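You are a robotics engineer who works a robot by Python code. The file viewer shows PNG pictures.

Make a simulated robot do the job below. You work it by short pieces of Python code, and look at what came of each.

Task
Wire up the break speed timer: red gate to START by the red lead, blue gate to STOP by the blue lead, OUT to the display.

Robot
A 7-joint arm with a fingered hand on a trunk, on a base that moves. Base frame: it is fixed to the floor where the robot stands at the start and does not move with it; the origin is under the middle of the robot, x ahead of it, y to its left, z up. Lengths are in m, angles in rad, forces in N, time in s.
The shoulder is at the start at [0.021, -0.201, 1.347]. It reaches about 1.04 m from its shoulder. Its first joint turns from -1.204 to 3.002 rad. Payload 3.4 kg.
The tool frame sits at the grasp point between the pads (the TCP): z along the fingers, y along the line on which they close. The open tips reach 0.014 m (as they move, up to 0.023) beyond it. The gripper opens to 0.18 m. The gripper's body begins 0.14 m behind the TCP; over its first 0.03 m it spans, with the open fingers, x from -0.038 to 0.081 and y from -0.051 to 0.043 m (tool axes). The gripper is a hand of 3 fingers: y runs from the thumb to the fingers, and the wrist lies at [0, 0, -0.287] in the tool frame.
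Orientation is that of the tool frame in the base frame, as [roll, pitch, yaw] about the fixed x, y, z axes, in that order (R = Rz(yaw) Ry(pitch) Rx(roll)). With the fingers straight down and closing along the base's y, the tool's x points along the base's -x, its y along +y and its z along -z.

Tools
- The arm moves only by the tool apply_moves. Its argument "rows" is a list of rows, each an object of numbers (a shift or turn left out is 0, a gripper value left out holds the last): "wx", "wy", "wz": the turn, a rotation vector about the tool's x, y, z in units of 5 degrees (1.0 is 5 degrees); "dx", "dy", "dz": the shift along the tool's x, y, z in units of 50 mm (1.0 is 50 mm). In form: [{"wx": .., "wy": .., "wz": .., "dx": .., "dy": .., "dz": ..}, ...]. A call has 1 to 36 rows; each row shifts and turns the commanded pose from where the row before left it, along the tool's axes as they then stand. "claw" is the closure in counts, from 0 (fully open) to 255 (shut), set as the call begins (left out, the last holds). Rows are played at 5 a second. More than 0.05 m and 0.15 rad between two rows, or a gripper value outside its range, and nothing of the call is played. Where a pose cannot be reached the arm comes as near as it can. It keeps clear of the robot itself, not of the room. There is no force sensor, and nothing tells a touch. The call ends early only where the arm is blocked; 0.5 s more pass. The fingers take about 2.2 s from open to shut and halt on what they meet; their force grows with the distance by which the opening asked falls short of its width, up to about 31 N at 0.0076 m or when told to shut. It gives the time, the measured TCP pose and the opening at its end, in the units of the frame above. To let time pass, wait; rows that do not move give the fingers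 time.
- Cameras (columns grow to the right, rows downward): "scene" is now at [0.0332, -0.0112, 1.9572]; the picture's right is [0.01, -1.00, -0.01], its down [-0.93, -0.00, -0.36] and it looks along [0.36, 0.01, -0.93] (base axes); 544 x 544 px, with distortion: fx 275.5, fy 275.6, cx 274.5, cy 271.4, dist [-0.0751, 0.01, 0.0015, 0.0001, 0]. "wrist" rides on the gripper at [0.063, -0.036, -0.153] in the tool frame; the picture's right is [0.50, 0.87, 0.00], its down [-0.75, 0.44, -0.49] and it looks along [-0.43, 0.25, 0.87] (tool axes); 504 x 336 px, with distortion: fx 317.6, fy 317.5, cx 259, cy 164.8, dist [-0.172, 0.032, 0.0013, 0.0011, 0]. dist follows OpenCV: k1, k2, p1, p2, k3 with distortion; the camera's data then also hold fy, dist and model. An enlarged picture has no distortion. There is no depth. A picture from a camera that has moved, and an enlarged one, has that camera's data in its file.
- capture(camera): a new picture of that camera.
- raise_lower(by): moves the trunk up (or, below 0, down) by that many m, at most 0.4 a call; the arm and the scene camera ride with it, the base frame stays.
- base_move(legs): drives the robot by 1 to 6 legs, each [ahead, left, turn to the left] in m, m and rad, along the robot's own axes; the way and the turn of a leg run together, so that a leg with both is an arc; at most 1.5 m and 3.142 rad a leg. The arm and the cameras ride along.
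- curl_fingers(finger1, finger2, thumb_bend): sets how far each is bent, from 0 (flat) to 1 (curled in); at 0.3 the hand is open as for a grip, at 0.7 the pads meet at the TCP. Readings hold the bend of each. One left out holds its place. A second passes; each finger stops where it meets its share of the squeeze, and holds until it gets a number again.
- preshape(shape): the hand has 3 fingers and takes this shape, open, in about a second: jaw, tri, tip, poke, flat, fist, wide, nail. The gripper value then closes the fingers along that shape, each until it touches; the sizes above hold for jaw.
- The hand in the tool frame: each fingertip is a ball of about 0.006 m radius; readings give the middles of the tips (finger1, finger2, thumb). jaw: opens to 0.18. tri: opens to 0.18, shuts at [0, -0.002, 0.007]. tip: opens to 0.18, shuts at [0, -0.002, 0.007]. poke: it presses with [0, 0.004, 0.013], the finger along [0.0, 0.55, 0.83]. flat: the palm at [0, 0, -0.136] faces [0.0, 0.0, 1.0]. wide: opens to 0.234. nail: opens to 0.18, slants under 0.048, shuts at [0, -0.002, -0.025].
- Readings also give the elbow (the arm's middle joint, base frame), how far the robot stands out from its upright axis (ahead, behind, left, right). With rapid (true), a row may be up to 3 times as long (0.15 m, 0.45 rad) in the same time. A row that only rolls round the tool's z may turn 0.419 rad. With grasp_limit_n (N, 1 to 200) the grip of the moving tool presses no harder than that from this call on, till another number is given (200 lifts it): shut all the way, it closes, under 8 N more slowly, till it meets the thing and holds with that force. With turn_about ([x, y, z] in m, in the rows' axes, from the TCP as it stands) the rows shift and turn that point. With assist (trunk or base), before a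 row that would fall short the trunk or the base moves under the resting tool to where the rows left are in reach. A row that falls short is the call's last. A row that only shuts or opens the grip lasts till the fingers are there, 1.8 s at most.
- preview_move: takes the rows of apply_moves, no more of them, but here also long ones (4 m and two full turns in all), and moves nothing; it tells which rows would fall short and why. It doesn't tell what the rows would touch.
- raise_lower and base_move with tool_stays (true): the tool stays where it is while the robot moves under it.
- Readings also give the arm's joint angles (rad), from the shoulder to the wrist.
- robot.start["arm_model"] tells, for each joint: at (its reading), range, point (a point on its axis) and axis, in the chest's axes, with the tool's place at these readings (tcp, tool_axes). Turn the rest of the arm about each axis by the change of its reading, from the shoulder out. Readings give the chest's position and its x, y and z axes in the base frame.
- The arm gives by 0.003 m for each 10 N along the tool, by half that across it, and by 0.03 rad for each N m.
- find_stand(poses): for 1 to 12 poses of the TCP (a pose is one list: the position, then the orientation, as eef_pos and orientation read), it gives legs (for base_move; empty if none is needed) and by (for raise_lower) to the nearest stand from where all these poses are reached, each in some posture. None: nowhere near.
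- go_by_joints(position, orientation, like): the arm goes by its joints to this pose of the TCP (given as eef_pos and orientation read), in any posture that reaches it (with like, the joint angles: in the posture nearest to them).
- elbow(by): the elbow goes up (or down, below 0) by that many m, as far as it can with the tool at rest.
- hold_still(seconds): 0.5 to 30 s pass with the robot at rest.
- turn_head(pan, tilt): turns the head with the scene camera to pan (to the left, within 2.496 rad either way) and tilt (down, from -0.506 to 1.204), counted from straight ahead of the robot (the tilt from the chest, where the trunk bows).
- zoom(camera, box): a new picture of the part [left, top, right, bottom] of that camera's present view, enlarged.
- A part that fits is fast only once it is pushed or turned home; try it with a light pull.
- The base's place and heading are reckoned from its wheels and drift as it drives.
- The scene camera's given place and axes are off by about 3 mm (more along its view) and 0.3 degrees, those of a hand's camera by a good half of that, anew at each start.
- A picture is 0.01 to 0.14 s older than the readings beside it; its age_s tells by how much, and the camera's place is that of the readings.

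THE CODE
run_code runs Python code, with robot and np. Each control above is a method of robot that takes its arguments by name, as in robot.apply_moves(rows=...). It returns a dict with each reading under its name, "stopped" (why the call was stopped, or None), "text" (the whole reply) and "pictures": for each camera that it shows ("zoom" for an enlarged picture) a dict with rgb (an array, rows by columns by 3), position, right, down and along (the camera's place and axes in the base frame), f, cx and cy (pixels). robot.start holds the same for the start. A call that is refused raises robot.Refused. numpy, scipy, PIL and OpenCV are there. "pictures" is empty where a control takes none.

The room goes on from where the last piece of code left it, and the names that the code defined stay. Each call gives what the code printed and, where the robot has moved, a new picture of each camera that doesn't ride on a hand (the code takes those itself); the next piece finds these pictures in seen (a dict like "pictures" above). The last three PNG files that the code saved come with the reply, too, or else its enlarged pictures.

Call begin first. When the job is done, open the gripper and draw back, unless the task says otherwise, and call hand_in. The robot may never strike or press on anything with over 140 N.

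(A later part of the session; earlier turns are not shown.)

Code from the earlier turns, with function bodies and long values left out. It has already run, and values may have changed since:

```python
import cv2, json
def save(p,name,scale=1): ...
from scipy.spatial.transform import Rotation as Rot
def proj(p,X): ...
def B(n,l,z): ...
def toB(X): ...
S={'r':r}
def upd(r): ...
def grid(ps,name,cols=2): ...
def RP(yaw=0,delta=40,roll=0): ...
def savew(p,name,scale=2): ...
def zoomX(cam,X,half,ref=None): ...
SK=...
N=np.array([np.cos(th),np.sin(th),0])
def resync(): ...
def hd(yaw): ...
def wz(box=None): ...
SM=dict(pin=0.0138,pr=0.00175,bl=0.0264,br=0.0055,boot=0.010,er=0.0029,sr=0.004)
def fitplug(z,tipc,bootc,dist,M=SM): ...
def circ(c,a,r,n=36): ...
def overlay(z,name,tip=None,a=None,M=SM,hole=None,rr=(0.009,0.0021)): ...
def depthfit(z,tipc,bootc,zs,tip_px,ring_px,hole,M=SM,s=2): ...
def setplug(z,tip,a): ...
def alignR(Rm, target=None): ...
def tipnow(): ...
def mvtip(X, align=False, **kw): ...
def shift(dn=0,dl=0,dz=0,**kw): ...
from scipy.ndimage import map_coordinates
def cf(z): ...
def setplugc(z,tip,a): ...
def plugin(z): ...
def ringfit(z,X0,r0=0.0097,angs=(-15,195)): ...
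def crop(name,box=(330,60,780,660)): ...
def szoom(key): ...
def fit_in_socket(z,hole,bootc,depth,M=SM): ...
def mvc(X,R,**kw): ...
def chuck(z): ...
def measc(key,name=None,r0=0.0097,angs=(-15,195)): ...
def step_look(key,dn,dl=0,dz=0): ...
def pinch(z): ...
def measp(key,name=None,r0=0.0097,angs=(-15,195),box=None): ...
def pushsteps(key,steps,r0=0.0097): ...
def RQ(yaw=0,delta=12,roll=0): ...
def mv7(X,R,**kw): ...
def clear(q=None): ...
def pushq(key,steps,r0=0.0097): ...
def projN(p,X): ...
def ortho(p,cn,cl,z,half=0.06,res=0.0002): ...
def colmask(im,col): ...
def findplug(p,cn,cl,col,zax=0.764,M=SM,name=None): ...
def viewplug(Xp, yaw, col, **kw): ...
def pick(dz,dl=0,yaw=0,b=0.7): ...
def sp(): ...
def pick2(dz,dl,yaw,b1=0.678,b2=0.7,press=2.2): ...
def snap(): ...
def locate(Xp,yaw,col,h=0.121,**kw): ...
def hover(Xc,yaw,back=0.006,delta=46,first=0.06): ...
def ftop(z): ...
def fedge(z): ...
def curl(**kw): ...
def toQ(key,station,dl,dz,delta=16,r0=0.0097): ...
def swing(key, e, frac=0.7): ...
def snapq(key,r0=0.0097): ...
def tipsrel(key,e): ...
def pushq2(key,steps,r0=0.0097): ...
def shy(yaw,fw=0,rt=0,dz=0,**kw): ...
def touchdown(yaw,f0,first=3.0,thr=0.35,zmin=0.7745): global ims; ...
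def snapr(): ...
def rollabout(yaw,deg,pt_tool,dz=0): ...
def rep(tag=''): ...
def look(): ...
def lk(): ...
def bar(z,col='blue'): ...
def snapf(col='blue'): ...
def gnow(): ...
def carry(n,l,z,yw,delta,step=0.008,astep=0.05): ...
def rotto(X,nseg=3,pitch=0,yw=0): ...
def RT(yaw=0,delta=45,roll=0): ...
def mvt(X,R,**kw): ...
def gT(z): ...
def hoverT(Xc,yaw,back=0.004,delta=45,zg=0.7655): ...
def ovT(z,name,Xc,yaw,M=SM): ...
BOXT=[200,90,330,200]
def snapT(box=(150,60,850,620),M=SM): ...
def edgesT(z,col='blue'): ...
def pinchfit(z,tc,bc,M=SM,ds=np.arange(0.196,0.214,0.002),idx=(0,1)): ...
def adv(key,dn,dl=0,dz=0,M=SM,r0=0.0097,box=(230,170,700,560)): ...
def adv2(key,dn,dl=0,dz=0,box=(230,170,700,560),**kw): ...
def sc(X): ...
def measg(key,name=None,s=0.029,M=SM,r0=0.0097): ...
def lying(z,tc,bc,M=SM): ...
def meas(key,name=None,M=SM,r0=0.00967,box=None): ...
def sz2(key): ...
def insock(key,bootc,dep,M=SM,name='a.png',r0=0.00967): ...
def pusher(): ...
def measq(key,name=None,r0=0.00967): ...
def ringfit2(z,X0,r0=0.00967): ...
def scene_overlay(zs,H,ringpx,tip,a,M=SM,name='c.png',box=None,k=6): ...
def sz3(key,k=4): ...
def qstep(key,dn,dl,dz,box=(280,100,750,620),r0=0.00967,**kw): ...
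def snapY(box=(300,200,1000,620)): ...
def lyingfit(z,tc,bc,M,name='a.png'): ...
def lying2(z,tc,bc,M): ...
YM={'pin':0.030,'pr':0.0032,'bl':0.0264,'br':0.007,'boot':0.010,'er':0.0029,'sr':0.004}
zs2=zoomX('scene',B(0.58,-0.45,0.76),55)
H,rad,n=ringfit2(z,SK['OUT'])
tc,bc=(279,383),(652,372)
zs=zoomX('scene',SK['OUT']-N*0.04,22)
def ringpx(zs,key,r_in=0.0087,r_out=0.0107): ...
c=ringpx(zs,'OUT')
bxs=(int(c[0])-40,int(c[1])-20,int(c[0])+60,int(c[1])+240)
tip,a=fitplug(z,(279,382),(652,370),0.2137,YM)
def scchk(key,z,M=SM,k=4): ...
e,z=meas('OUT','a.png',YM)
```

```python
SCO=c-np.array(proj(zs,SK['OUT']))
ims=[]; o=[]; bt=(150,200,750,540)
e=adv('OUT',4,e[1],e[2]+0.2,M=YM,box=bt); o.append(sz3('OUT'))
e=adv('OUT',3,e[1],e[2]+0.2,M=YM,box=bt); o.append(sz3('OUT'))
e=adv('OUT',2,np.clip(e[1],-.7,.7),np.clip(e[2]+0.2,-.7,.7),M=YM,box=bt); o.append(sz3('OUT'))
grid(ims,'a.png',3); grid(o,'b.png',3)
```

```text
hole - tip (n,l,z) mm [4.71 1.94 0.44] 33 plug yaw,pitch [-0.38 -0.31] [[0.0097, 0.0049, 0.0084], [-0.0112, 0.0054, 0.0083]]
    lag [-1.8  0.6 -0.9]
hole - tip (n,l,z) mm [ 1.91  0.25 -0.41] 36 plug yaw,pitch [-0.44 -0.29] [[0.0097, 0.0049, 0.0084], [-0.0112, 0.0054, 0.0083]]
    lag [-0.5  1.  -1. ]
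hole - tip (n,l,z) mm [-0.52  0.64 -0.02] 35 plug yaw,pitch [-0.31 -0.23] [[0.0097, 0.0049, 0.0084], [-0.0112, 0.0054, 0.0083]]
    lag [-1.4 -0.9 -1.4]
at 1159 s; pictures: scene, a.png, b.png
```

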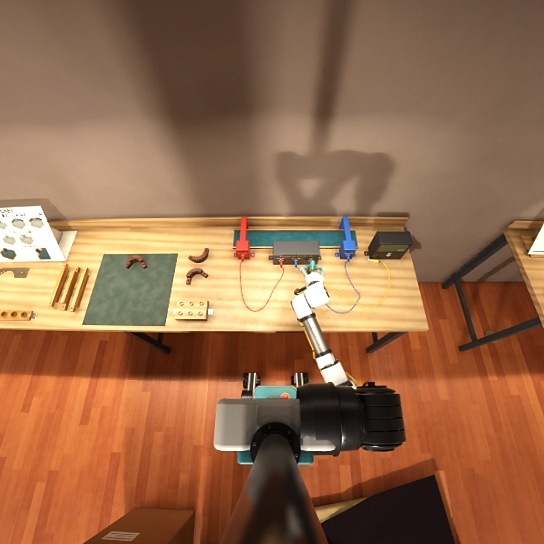

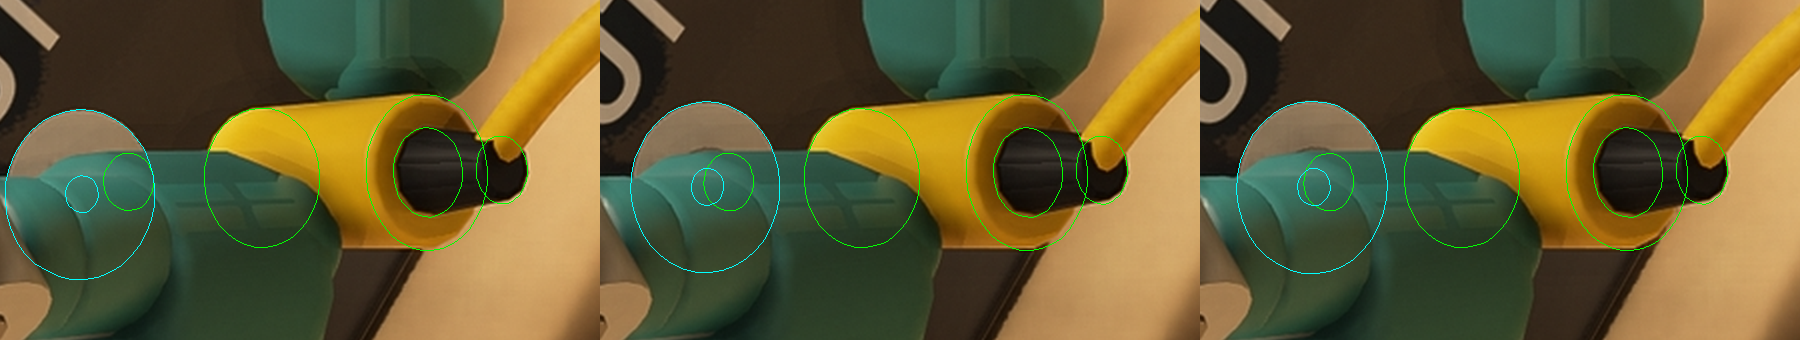

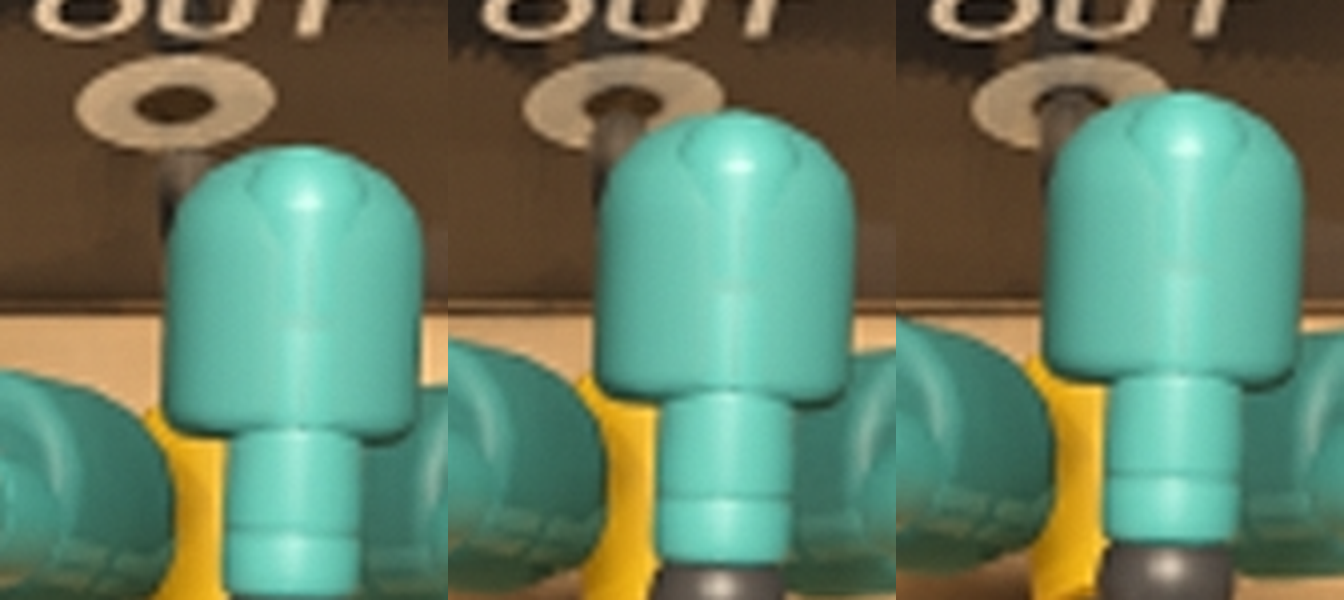

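```python
ims=[]; o=[]
e=adv('OUT',2,0.4,0.1,M=YM,box=bt); o.append(sz3('OUT'))
e=adv('OUT',2,np.clip(e[1]-0.2,-.4,.4),np.clip(e[2],-.4,.4),M=YM,box=bt); o.append(sz3('OUT'))
e=adv('OUT',2,np.clip(e[1]-0.2,-.4,.4),np.clip(e[2],-.4,.4),M=YM,box=bt); o.append(sz3('OUT'))
grid(ims,'a.png',3); grid(o,'b.png',3)
```

```text
hole - tip (n,l,z) mm [-1.86 -0.56 -0.51] 35 plug yaw,pitch [-0.43 -0.36] [[0.0097, 0.0049, 0.0084], [-0.0112, 0.0054, 0.0083]]
    lag [-1.4 -0.3 -0.9]
hole - tip (n,l,z) mm [-3.2   0.06 -0.39] 34 plug yaw,pitch [-0.38 -0.28] [[0.0097, 0.0049, 0.0084], [-0.0112, 0.0054, 0.0083]]
    lag [-1.4 -0.4 -1.7]
hole - tip (n,l,z) mm [-6.29  0.66  0.4 ] 32 plug yaw,pitch [-0.33 -0.2 ] [[0.0097, 0.0049, 0.0084], [-0.0112, 0.0054, 0.0083]]
    lag [-1.1  0.1  0.4]
at 1161 s; pictures: scene, a.png, b.png
```

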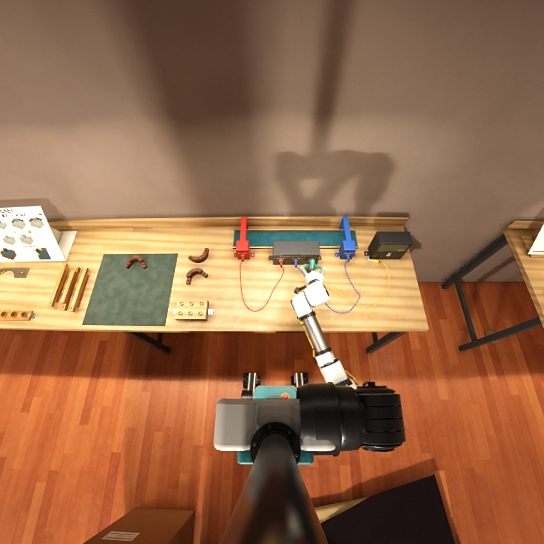

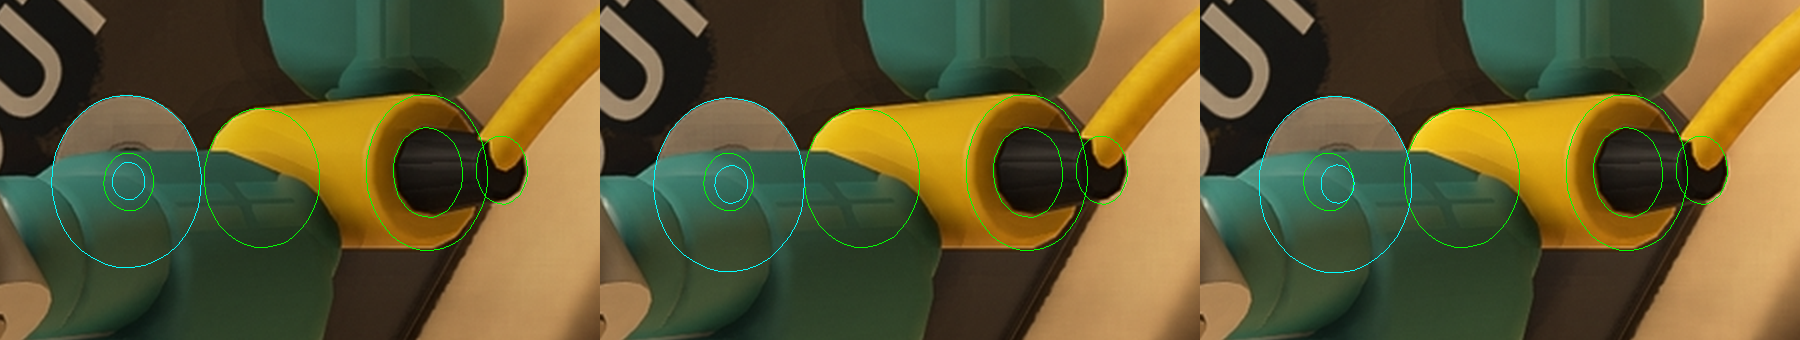

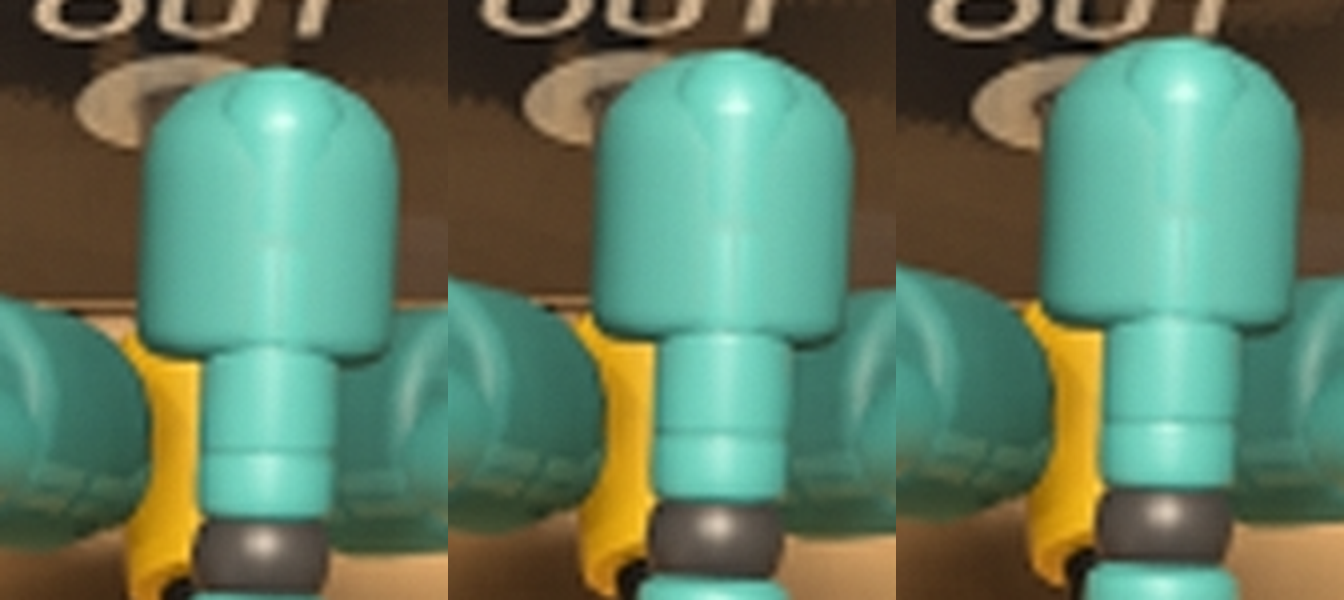

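```python
ims=[]; o=[]
for i in range(3):
    e=adv('OUT',2.2,np.clip(e[1]-0.2,-.3,.3),np.clip(e[2],-.3,.3),M=YM,box=bt); o.append(sz3('OUT'))
grid(ims,'a.png',3); grid(o,'b.png',3)
```

```text
hole - tip (n,l,z) mm [-7.15  0.07 -0.51] 30 plug yaw,pitch [-0.34 -0.35] [[0.0097, 0.0049, 0.0084], [-0.0112, 0.0054, 0.0083]]
    lag [-1.6  0.1 -0.3]
hole - tip (n,l,z) mm [-10.02   0.26   0.16] 29 plug yaw,pitch [-0.31 -0.29] [[0.0097, 0.0049, 0.0084], [-0.0112, 0.0054, 0.0083]]
    lag [-3.2  0.3 -1.6]
hole - tip (n,l,z) mm [-10.51  -0.1    0.33] 31 plug yaw,pitch [-0.41 -0.23] [[0.0097, 0.0049, 0.0084], [-0.0109, 0.0047, 0.0087]]
    lag [-3.1  1.1 -0.7]
at 1163 s; pictures: scene, a.png, b.png
```

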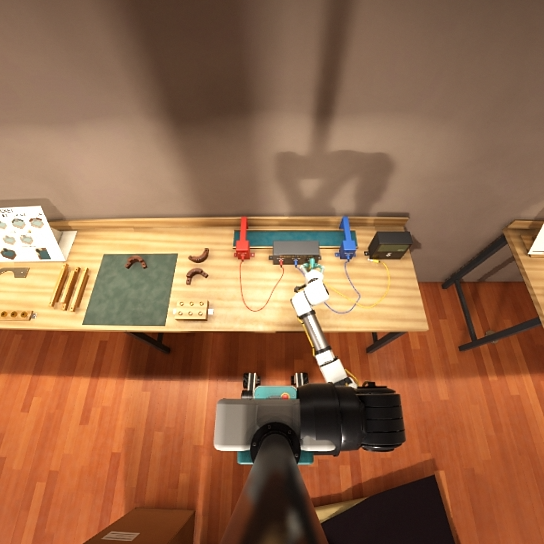

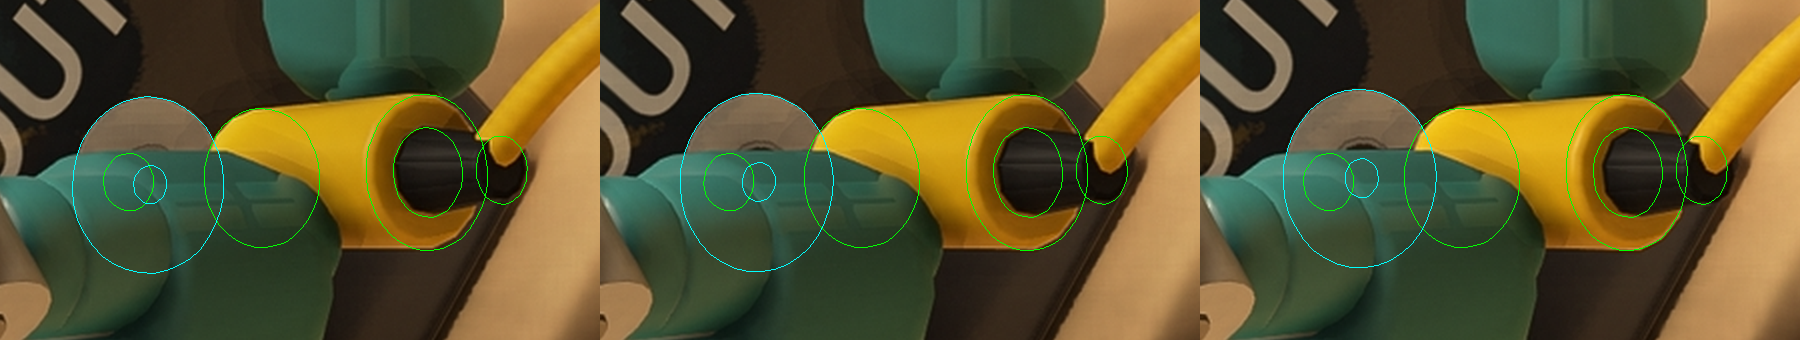

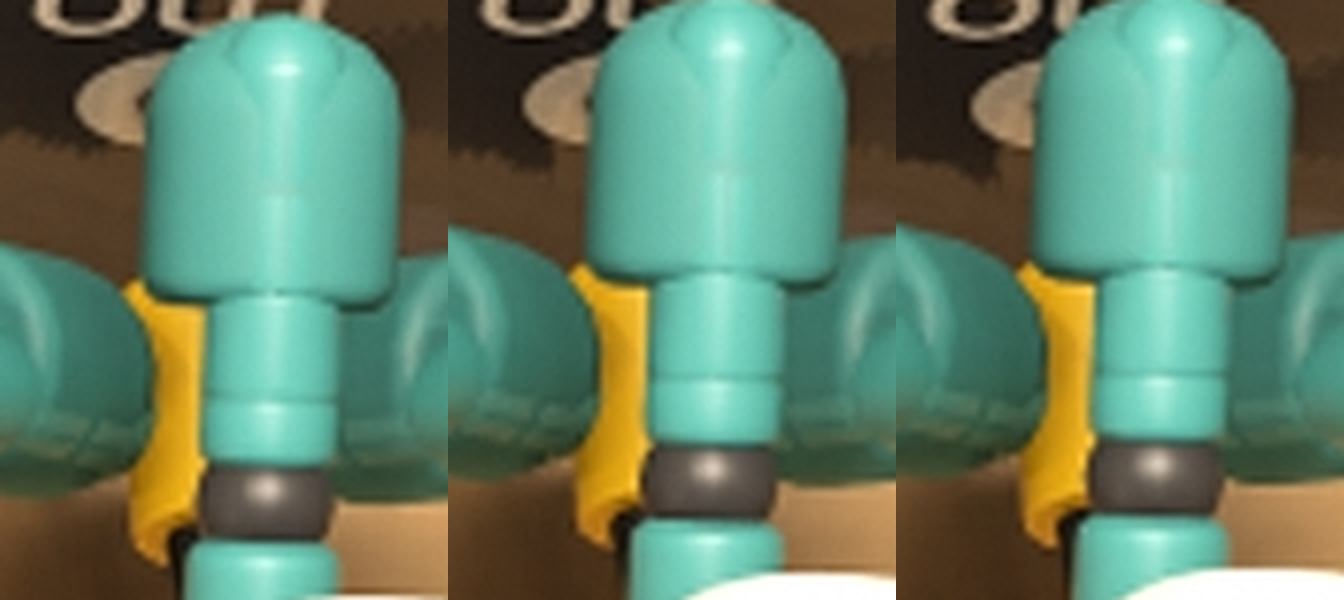

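```python
ims=[]; o=[]
e=adv('OUT',1.5,0,0.2,M=YM,box=bt); o.append(sz3('OUT'))
grid(ims,'a.png',1); grid(o,'b.png',1)
```

```text
hole - tip (n,l,z) mm [-11.9   -0.16  -0.16] 29 plug yaw,pitch [-0.31 -0.26] [[0.0104, 0.0036, 0.0072], [-0.0109, 0.0047, 0.0087]]
    lag [-4.3  0.2 -0.9]
at 1164 s; pictures: scene, a.png, b.png
```

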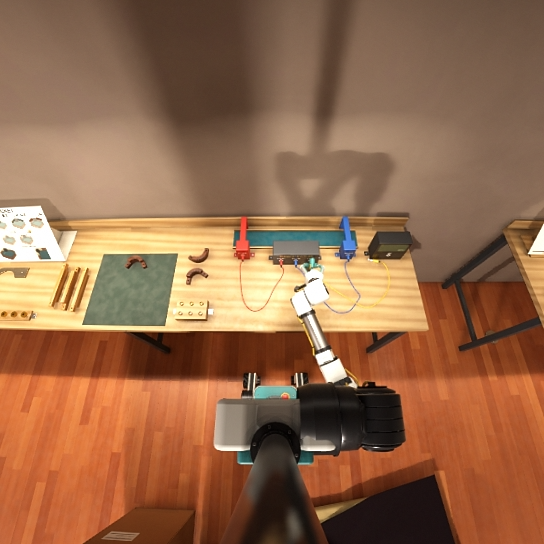

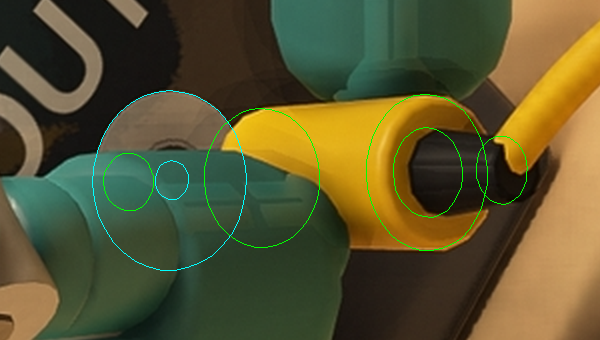

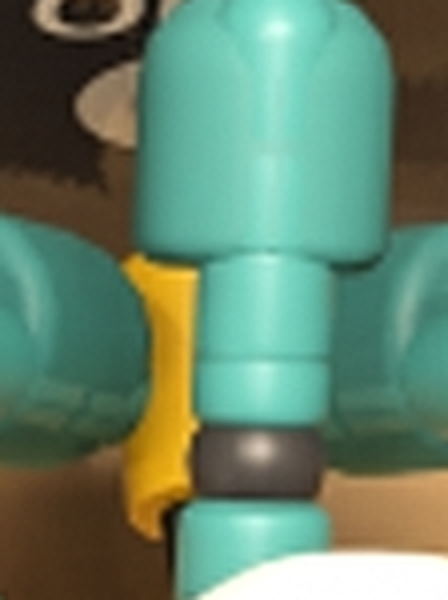

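```python
o=[]
shift(-1.5,0,0,quiet=True)
curl(finger1=0.636,finger2=0.636); z=wz(BOXT); savew(z,'a.png')
shift(-2,0,14,step=0.003); shift(-10,0,25,step=0.006); shift(-40,0,35,step=0.012)
curl(finger1=0.52,finger2=0.52); curl(thumb_bend=0.60); curl(finger1=0.636,finger2=0.636,thumb_bend=0.636); rep()
upd(robot.elbow(by=0.2)); resync(); print(clear(),S['r']['joint angles'])
mv7(SK['OUT']+B(-0.11,0,0.09),RP(0,40)@Rot.from_euler('z',-30,degrees=True).as_matrix(),step=0.02); print(clear())
o.append(sz3('OUT')); grid(o,'b.png',1)
```

```text
at [ 0.6381 -0.1673  0.8245] err mm [-0.9  0.9 -0.3] ang [0.03 0.12 0.13] q [ 0.08  0.11 -0.38  1.72 -0.24 -1.02  0.51] w 0.0502
at [ 0.6277 -0.1682  0.8494] err mm [-1.3  0.  -0.4] ang [-0.09  0.12  0.13] q [ 0.07  0.11 -0.38  1.81 -0.23 -1.1   0.49] w 0.0502
at [ 0.5864 -0.1683  0.884 ] err mm [-2.5 -0.2 -0.8] ang [0.03 0.12 0.13] q [-0.    0.13 -0.39  2.   -0.24 -1.21  0.48] w 0.0502
 fingers [0.62, 0.62, 0.63] [[0.0201, 0.0118, 0.0071], [-0.0211, 0.0123, 0.0064], [-0.0003, -0.0206, 0.0072]] sp 38.3 w 0.0234
{'block': array([ 0.332, -0.158,  1.036]), 'ax6': array([0.68, 0.07, 0.73]), 'wrist': array([ 0.377, -0.154,  1.084]), 'fore': array([ 0.274, -0.381,  1.111]), 'elbow': array([ 0.226, -0.473,  1.166])} [0.859, 0.869, -1.656, 2.044, -0.028, -1.208, 1.66]
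at [ 0.5673 -0.1694  0.9006] err mm [1.7 0.5 0. ] ang [0.24 0.27 0.07] q [ 1.23  0.89 -2.14  2.12 -0.12 -1.19  0.39] w 0.0227
{'block': array([ 0.306, -0.189,  1.041]), 'ax6': array([0.6 , 0.38, 0.71]), 'wrist': array([ 0.346, -0.164,  1.087]), 'fore': array([ 0.293, -0.397,  1.164]), 'elbow': array([ 0.263, -0.482,  1.24 ])}
at 1179 s; pictures: scene, a.png, b.png
```

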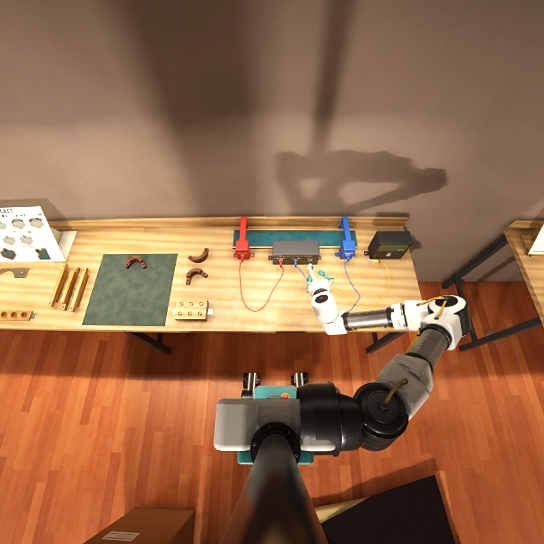

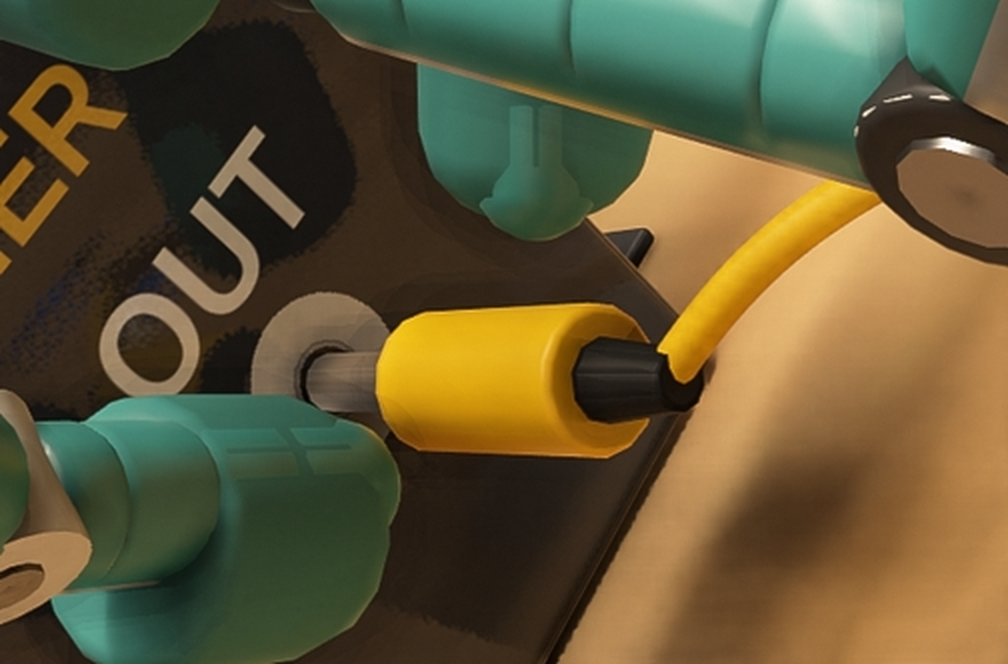

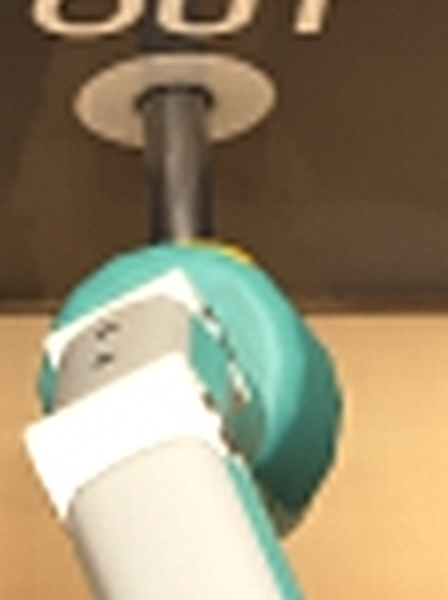

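```python
toQ('OUT',53,0,25,delta=17)
grid([sz3('OUT')],'b.png',1)
```

```text
at [ 0.5929 -0.1704  0.8781] err mm [ 3.1 -0.5 -1.5] ang [-0.23  0.03  0.02] q [ 1.12  0.83 -2.15  1.94 -0.38 -1.2  -1.02] w 0.0227
at [ 0.6232 -0.1684  0.8536] err mm [2.  1.4 0.5] ang [-0.11  0.32 -0.27] q [ 1.    0.72 -2.14  1.65 -0.65 -1.24 -0.82] w 0.0227
{'block': array([ 0.334, -0.209,  0.894]), 'ax6': array([0.22, 0.69, 0.69]), 'wrist': array([ 0.348, -0.164,  0.94 ]), 'fore': array([ 0.304, -0.374,  1.068]), 'elbow': array([ 0.27 , -0.433,  1.165])}
hole - chuck mm [ 51.98   0.83 -46.16] 37 | by reading [ 51.   -1.4 -45.5]
at [ 0.6227 -0.1706  0.8434] err mm [3.4 0.7 0.7] ang [-0.11  0.32 -0.27] q [ 0.98  0.71 -2.14  1.62 -0.66 -1.23 -0.8 ] w 0.0227
hole - chuck mm [ 52.2    1.83 -36.46] 49 | by reading [ 51.5   0.8 -35.3]
at [ 0.62   -0.1702  0.8338] err mm [ 2.2  0.3 -0.6] ang [-0.11  0.32 -0.27] q [ 0.96  0.7  -2.14  1.6  -0.67 -1.23 -0.79] w 0.0227
hole - chuck mm [ 55.75   1.42 -28.66] 71 | by reading [ 54.2   0.4 -25.7]
at [ 0.6228 -0.1692  0.8308] err mm [ 2.2 -0.1  0.1] ang [-0.11  0.32 -0.27] q [ 0.96  0.69 -2.13  1.58 -0.67 -1.23 -0.78] w 0.0227
hole - chuck mm [ 51.69  -0.05 -23.82] 71 | by reading [ 51.1  -0.9 -22.6]
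{'block': array([ 0.333, -0.211,  0.874]), 'ax6': array([0.21, 0.72, 0.67]), 'wrist': array([ 0.347, -0.164,  0.918]), 'fore': array([ 0.303, -0.37 ,  1.053]), 'elbow': array([ 0.268, -0.424,  1.152])}
at 1188 s; pictures: scene, a.png, b.png
```

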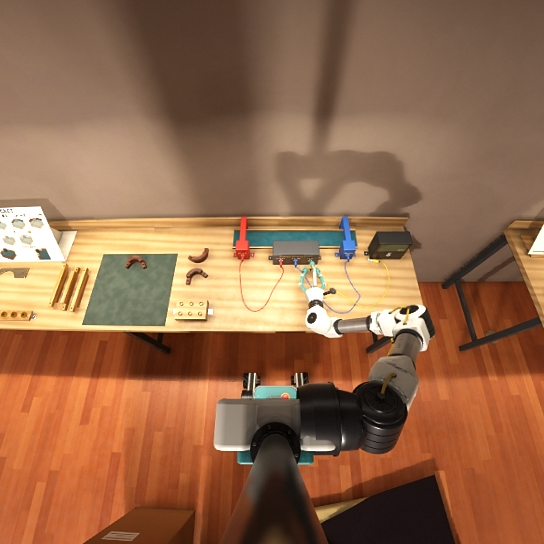

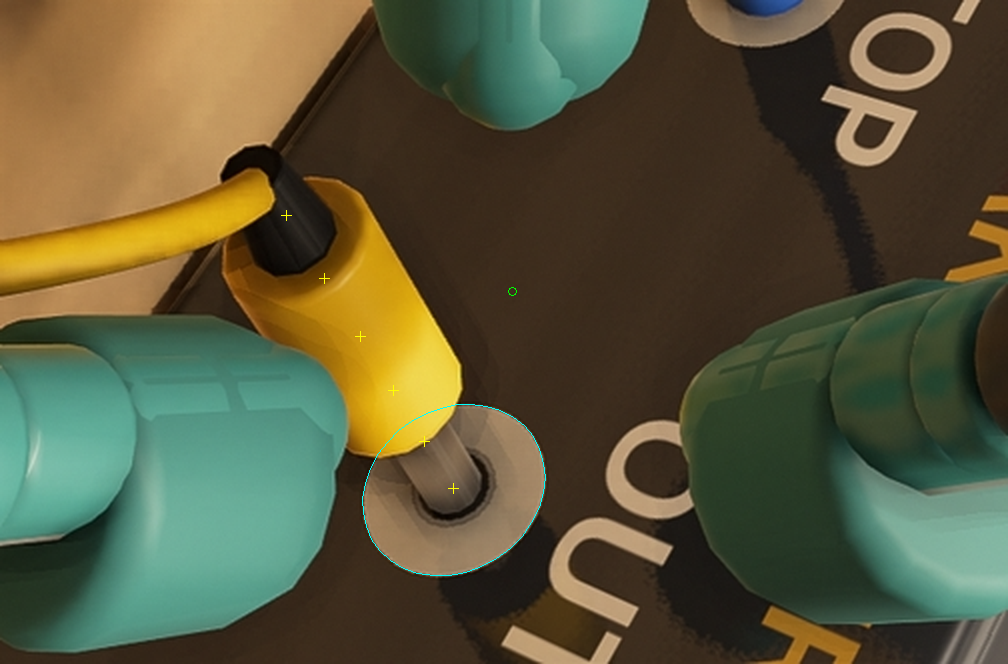

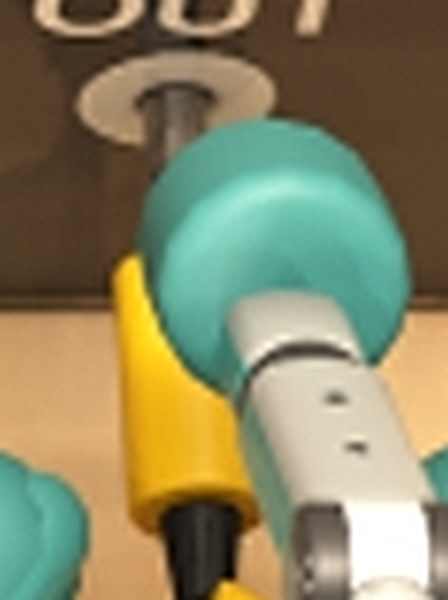

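```python
ims=[];ims2=[]; bx=(200,60,800,620)
e,z=qstep('OUT',-3,0,-12,box=bx,grasp_limit_n=6)
e,z=qstep('OUT',e[0]-55,e[1],e[2]-0.3,box=bx)
e,z=qstep('OUT',e[0]-55,e[1],e[2]-0.3,box=bx)
ims=ims[-1:]; ims2=ims2[-1:]
curl(finger1=0.672,finger2=0.672,thumb_bend=0.665); e,z=qstep('OUT',0,0,0,box=bx)
curl(finger1=0.692,finger2=0.692,thumb_bend=0.686); e,z=qstep('OUT',0,0,0,box=bx)
grid(ims,'a.png',3); grid(ims2,'b.png',3)
```

```text
hole - chuck mm [ 53.92  -0.64 -11.64] 70 | by reading [ 53.6  -0.7 -10.3]
   lag [ 3.1 -0.  -0.3] tips rel [[-57.7, -18.3, 1.6], [-56.8, 20.4, 0.9], [-47.3, 1.0, 31.9]] [0.63, 0.63, 0.63]
hole - chuck mm [56.68 -0.53  0.09] 23 | by reading [55.1 -2.3  1.4]
   lag [ 2.7  2.2 -0.1] tips rel [[-60.4, -18.4, -10.1], [-59.5, 20.3, -10.8], [-50.1, 0.9, 20.2]] [0.63, 0.63, 0.63]
hole - chuck mm [54.53  0.16  1.09] 23 | by reading [54.3 -1.4  2.6]
   lag [ 1.8  1.8 -1.1] tips rel [[-58.3, -19.1, -11.1], [-57.4, 19.6, -11.8], [-47.9, 0.3, 19.2]] [0.63, 0.63, 0.63]
hole - chuck mm [54.   -0.07  0.34] 27 | by reading [53.9 -1.6  2.1]
   lag [ 2.1  2.1 -0.6] tips rel [[-55.8, -12.0, -6.9], [-55.1, 11.6, -6.4], [-49.0, 0.5, 15.1]] [0.67, 0.67, 0.66]
hole - chuck mm [54.15 -0.11  0.42] 30 | by reading [53.9 -1.6  2.2]
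   lag [ 2.1  2.1 -0.7] tips rel [[-55.1, -8.4, -5.4], [-55.9, 7.9, -5.4], [-50.5, -0.6, 9.5]] [0.69, 0.69, 0.68]
at 1193 s; pictures: scene, a.png, b.png
```

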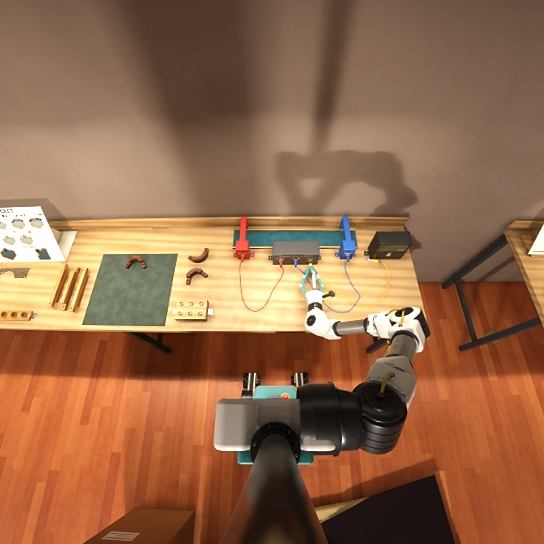

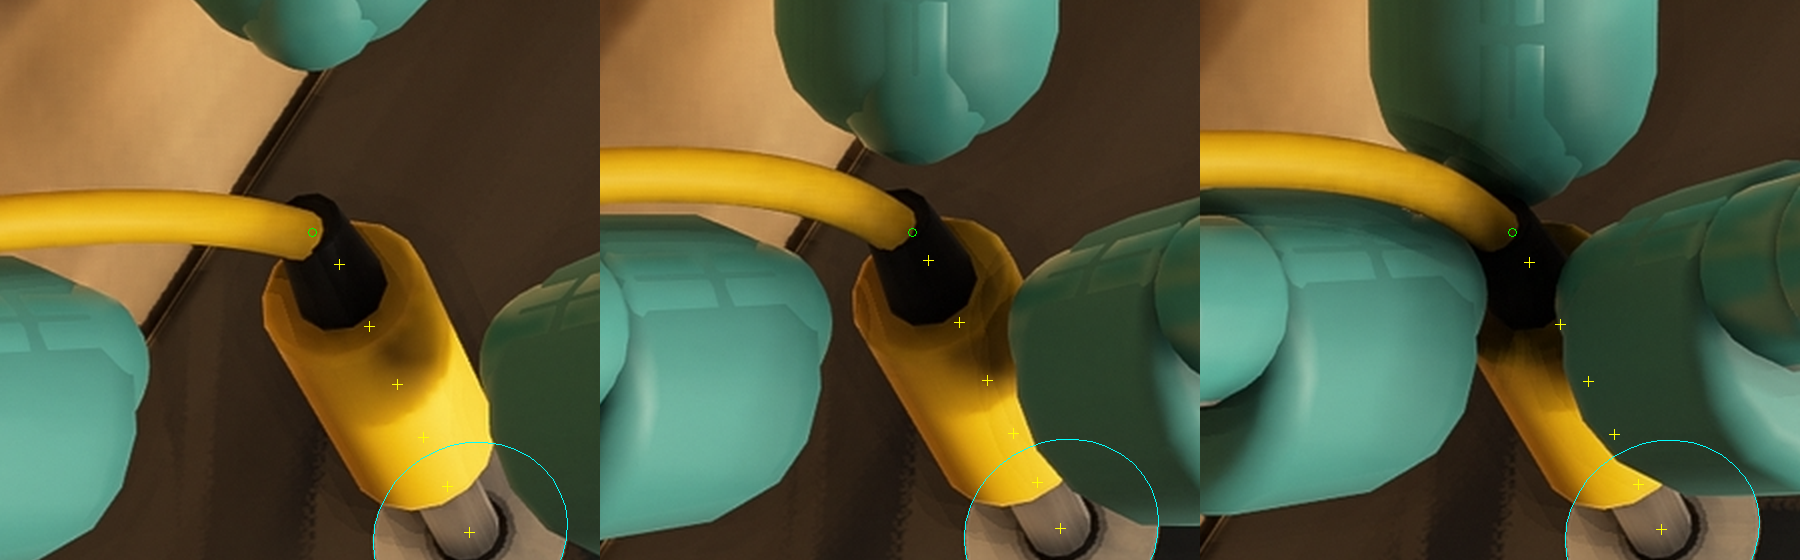

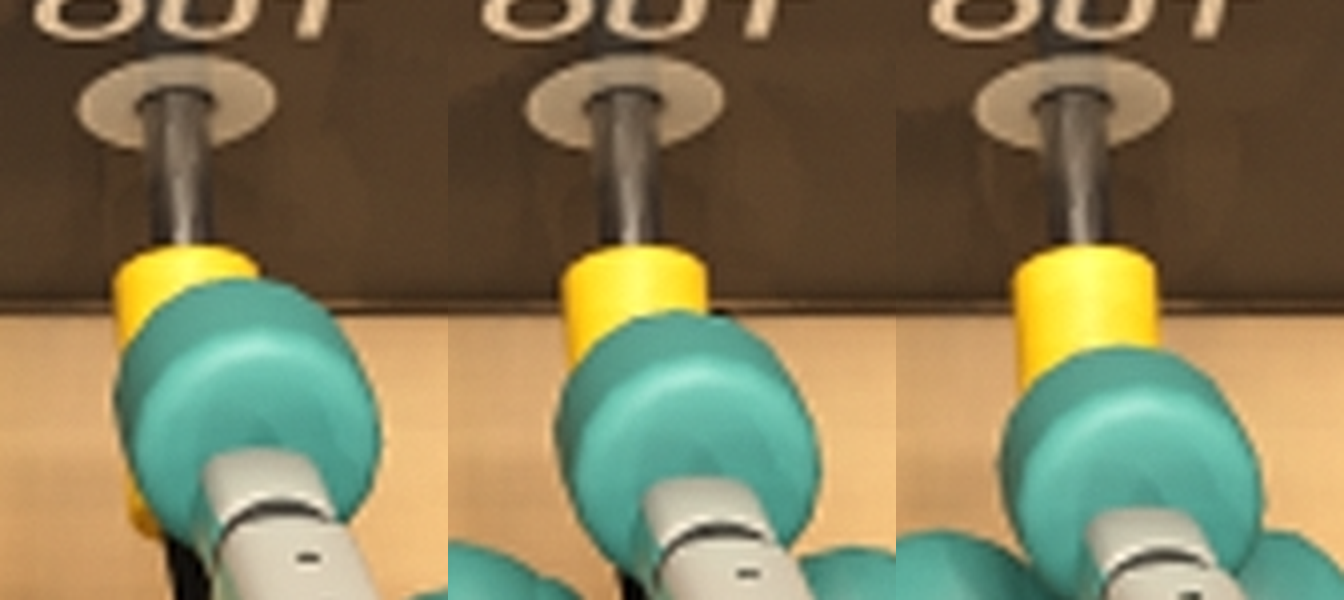

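```python
ims=[];ims2=[]; bx=(250,80,720,620)
e,z=qstep('OUT',2,0,0.3,box=bx,grasp_limit_n=20)
e,z=qstep('OUT',2,0,0,box=bx)
e,z=qstep('OUT',2,0,0,box=bx)
grid(ims,'a.png',3); grid(ims2,'b.png',3)
```

```text
hole - chuck mm [53.71 -0.03  0.6 ] 31 | by reading [52.2  0.3  2.1]
   lag [ 1.9  0.2 -0.9] tips rel [[-54.7, -8.5, -5.5], [-55.4, 7.8, -5.6], [-50.1, -0.7, 9.4]] [0.69, 0.69, 0.68]
hole - chuck mm [52.57  0.99 -0.45] 36 | by reading [51.3  1.1  1.4]
   lag [ 0.8 -0.7 -0.2] tips rel [[-53.5, -9.5, -4.5], [-53.1, 6.5, -4.6], [-50.2, -1.2, 9.9]] [0.69, 0.69, 0.68]
hole - chuck mm [50.13  0.28  0.56] 35 | by reading [50.   1.   1.8]
   lag [ 0.1 -0.5 -0.6] tips rel [[-51.4, -7.2, -4.0], [-51.2, 7.2, -3.7], [-46.0, 0.8, 10.9]] [0.69, 0.69, 0.67]
at 1195 s; pictures: scene, a.png, b.png
```

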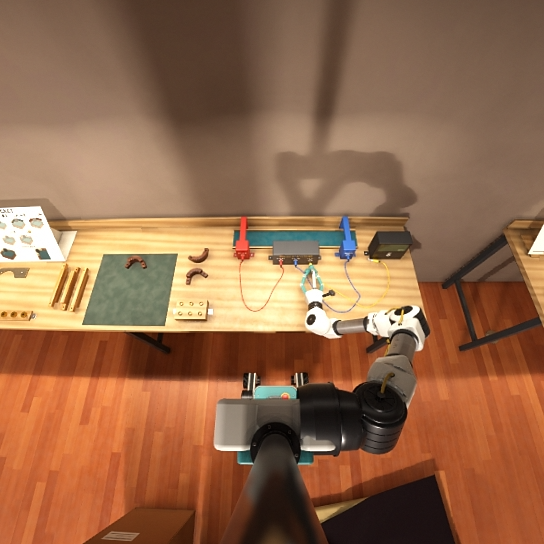

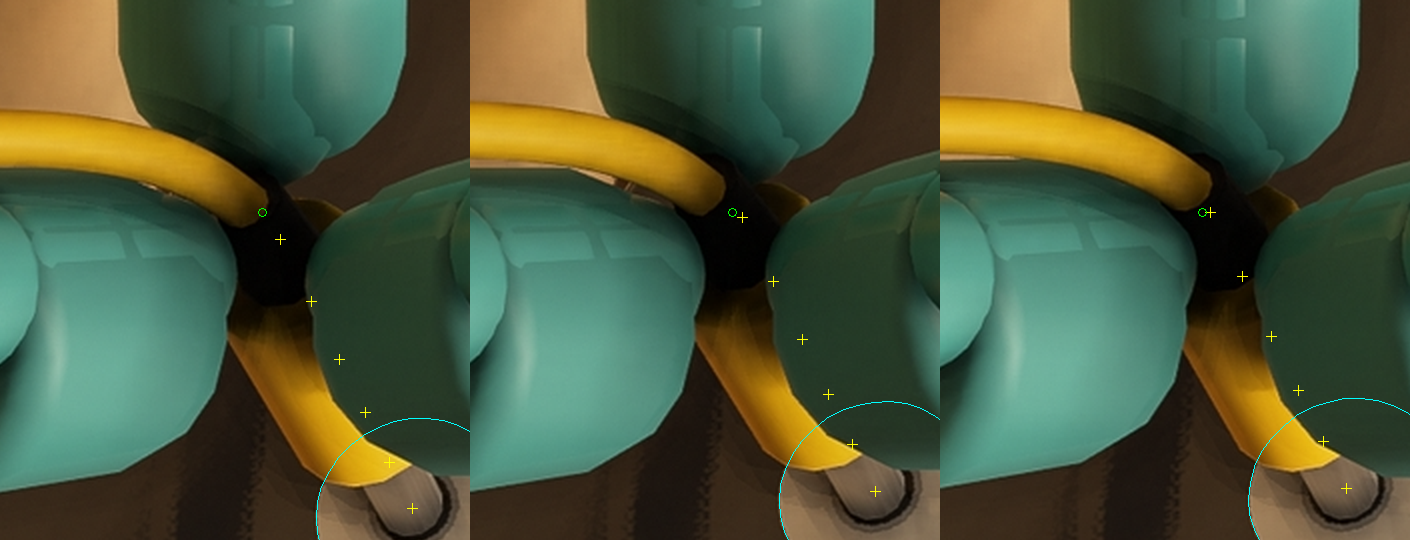

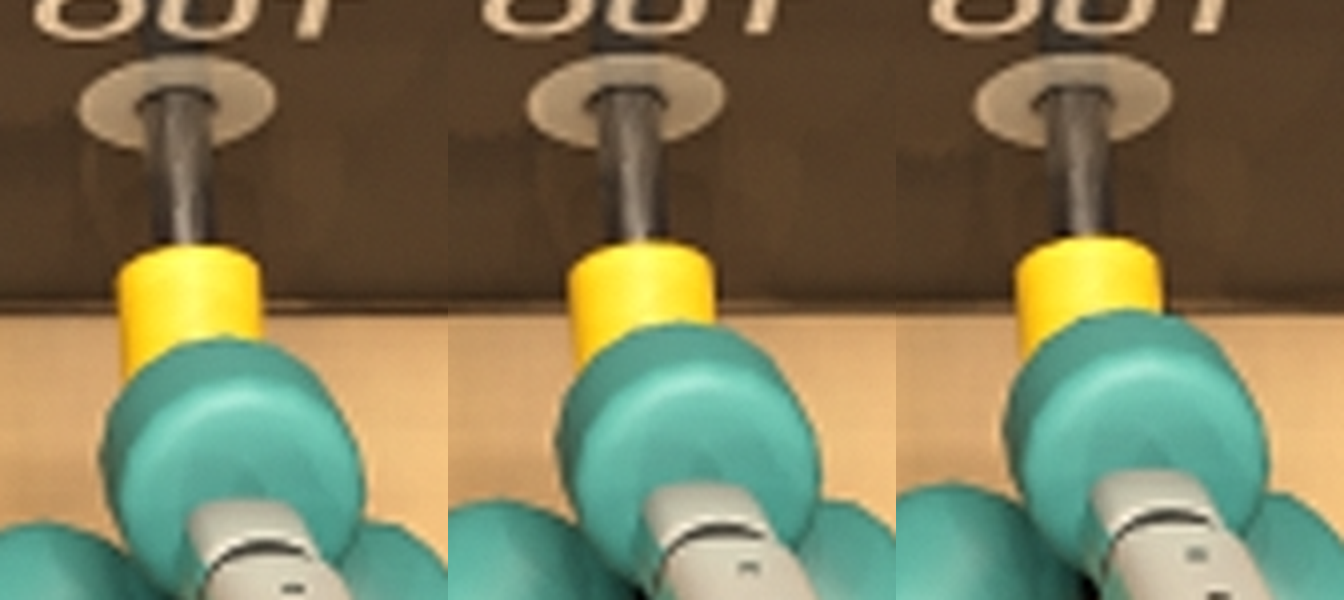

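```python
ims=[];ims2=[]
for i in range(3):
    e,z=qstep('OUT',2,np.clip(e[1]*0.5,-.3,.3),np.clip((e[2]+0.2)*0.5,-.3,.3),box=bx)
grid(ims,'a.png',3); grid(ims2,'b.png',3)
```

```text
hole - chuck mm [49.27  0.17 -0.22] 38 | by reading [49.  -0.4  0.8]
   lag [-0.9  0.7  0.1] tips rel [[-50.5, -7.1, -3.3], [-50.7, 7.8, -4.3], [-45.2, -0.1, 12.9]] [0.69, 0.69, 0.67]
hole - chuck mm [45.35 -0.06  0.33] 45 | by reading [44.6 -1.9  0.4]
   lag [1.5 2.1 0.5] tips rel [[-46.6, -6.8, -3.8], [-46.8, 8.1, -4.8], [-41.3, 0.2, 12.3]] [0.69, 0.69, 0.67]
hole - chuck mm [42.92  0.59  0.3 ] 41 | by reading [41.8 -0.9  1.7]
   lag [ 2.3  1.1 -1. ] tips rel [[-44.2, -7.5, -3.8], [-44.4, 7.4, -4.8], [-38.9, -0.5, 12.4]] [0.69, 0.69, 0.67]
at 1197 s; pictures: scene, a.png, b.png
```

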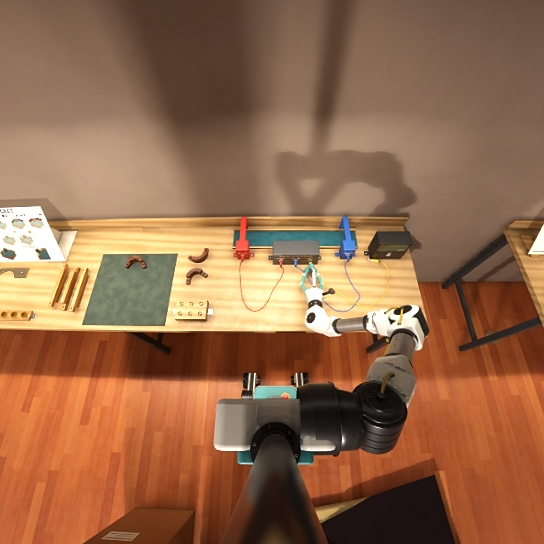

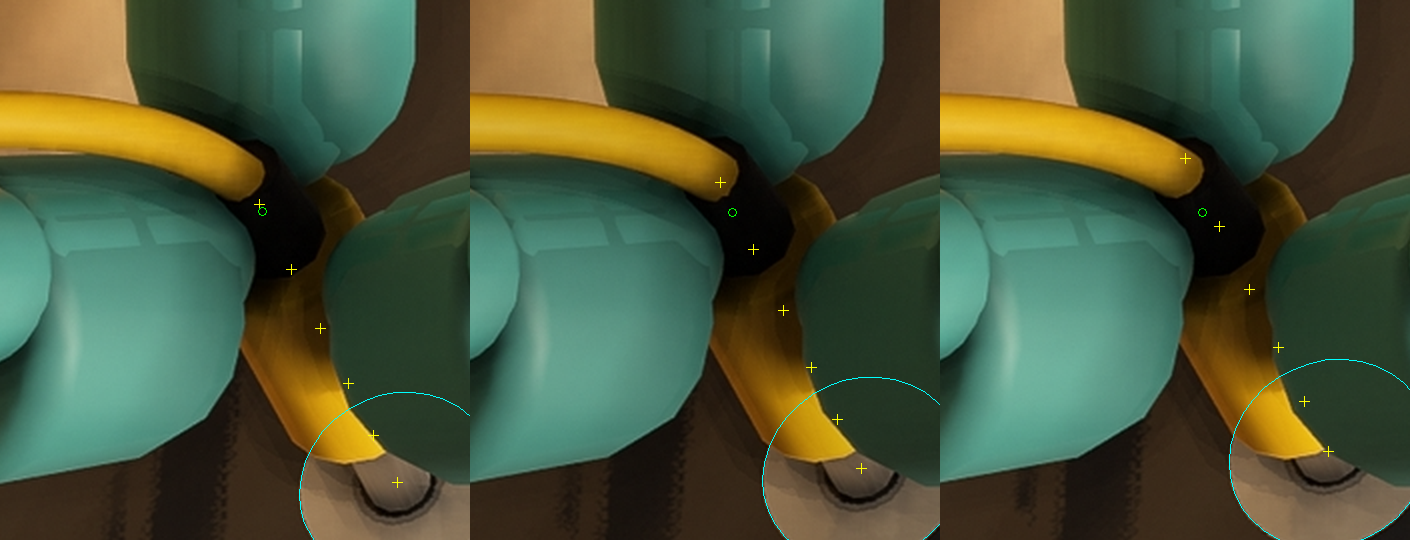

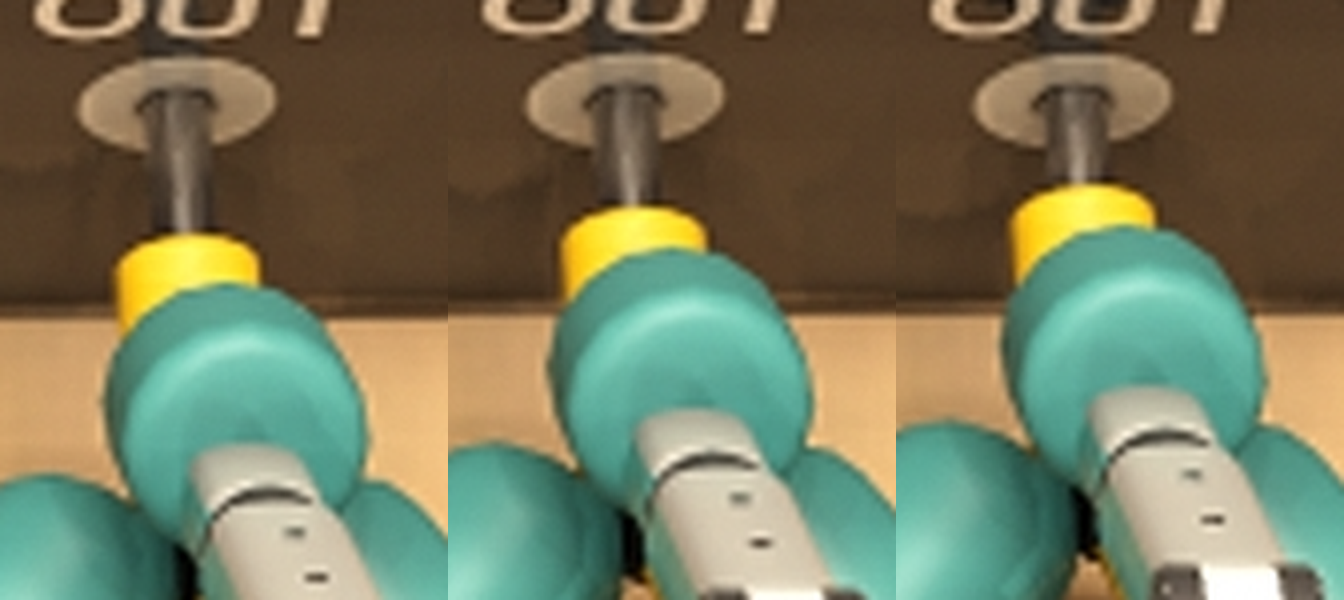

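```python
ims=[];ims2=[]
for i in range(4):
    e,z=qstep('OUT',2.2,np.clip(e[1]*0.5,-.3,.3),np.clip((e[2]+0.2)*0.5,-.3,.3),box=bx)
grid(ims,'a.png',4); grid(ims2,'b.png',4)
```

```text
hole - chuck mm [42.55  0.19 -0.24] 41 | by reading [42.4 -0.1  0.8]
   lag [-0.5  0.  -0.4] tips rel [[-43.8, -7.1, -3.3], [-44.0, 7.8, -4.2], [-38.5, -0.1, 12.9]] [0.69, 0.69, 0.67]
hole - chuck mm [41.86 -0.24 -0.67] 42 | by reading [40.2 -1.3  0.4]
   lag [-0.5  1.2  0. ] tips rel [[-43.4, -7.4, -5.8], [-41.6, 8.0, -6.0], [-37.7, 0.5, 10.7]] [0.68, 0.68, 0.69]
hole - chuck mm [41.85  0.07 -0.98] 42 | by reading [41.2 -0.2  1.6]
   lag [-3.7  0.2 -0.8] tips rel [[-41.6, -8.6, -5.2], [-42.3, 8.4, -4.3], [-37.9, -1.3, 10.9]] [0.68, 0.69, 0.68]
hole - chuck mm [37.98 -1.02  1.03] 40 | by reading [38.6 -1.1  2.1]
   lag [-3.3  1.  -1. ] tips rel [[-40.2, -8.3, -5.8], [-40.6, 8.9, -5.5], [-34.4, 0.6, 11.0]] [0.69, 0.69, 0.67]
at 1199 s; pictures: scene, a.png, b.png
```

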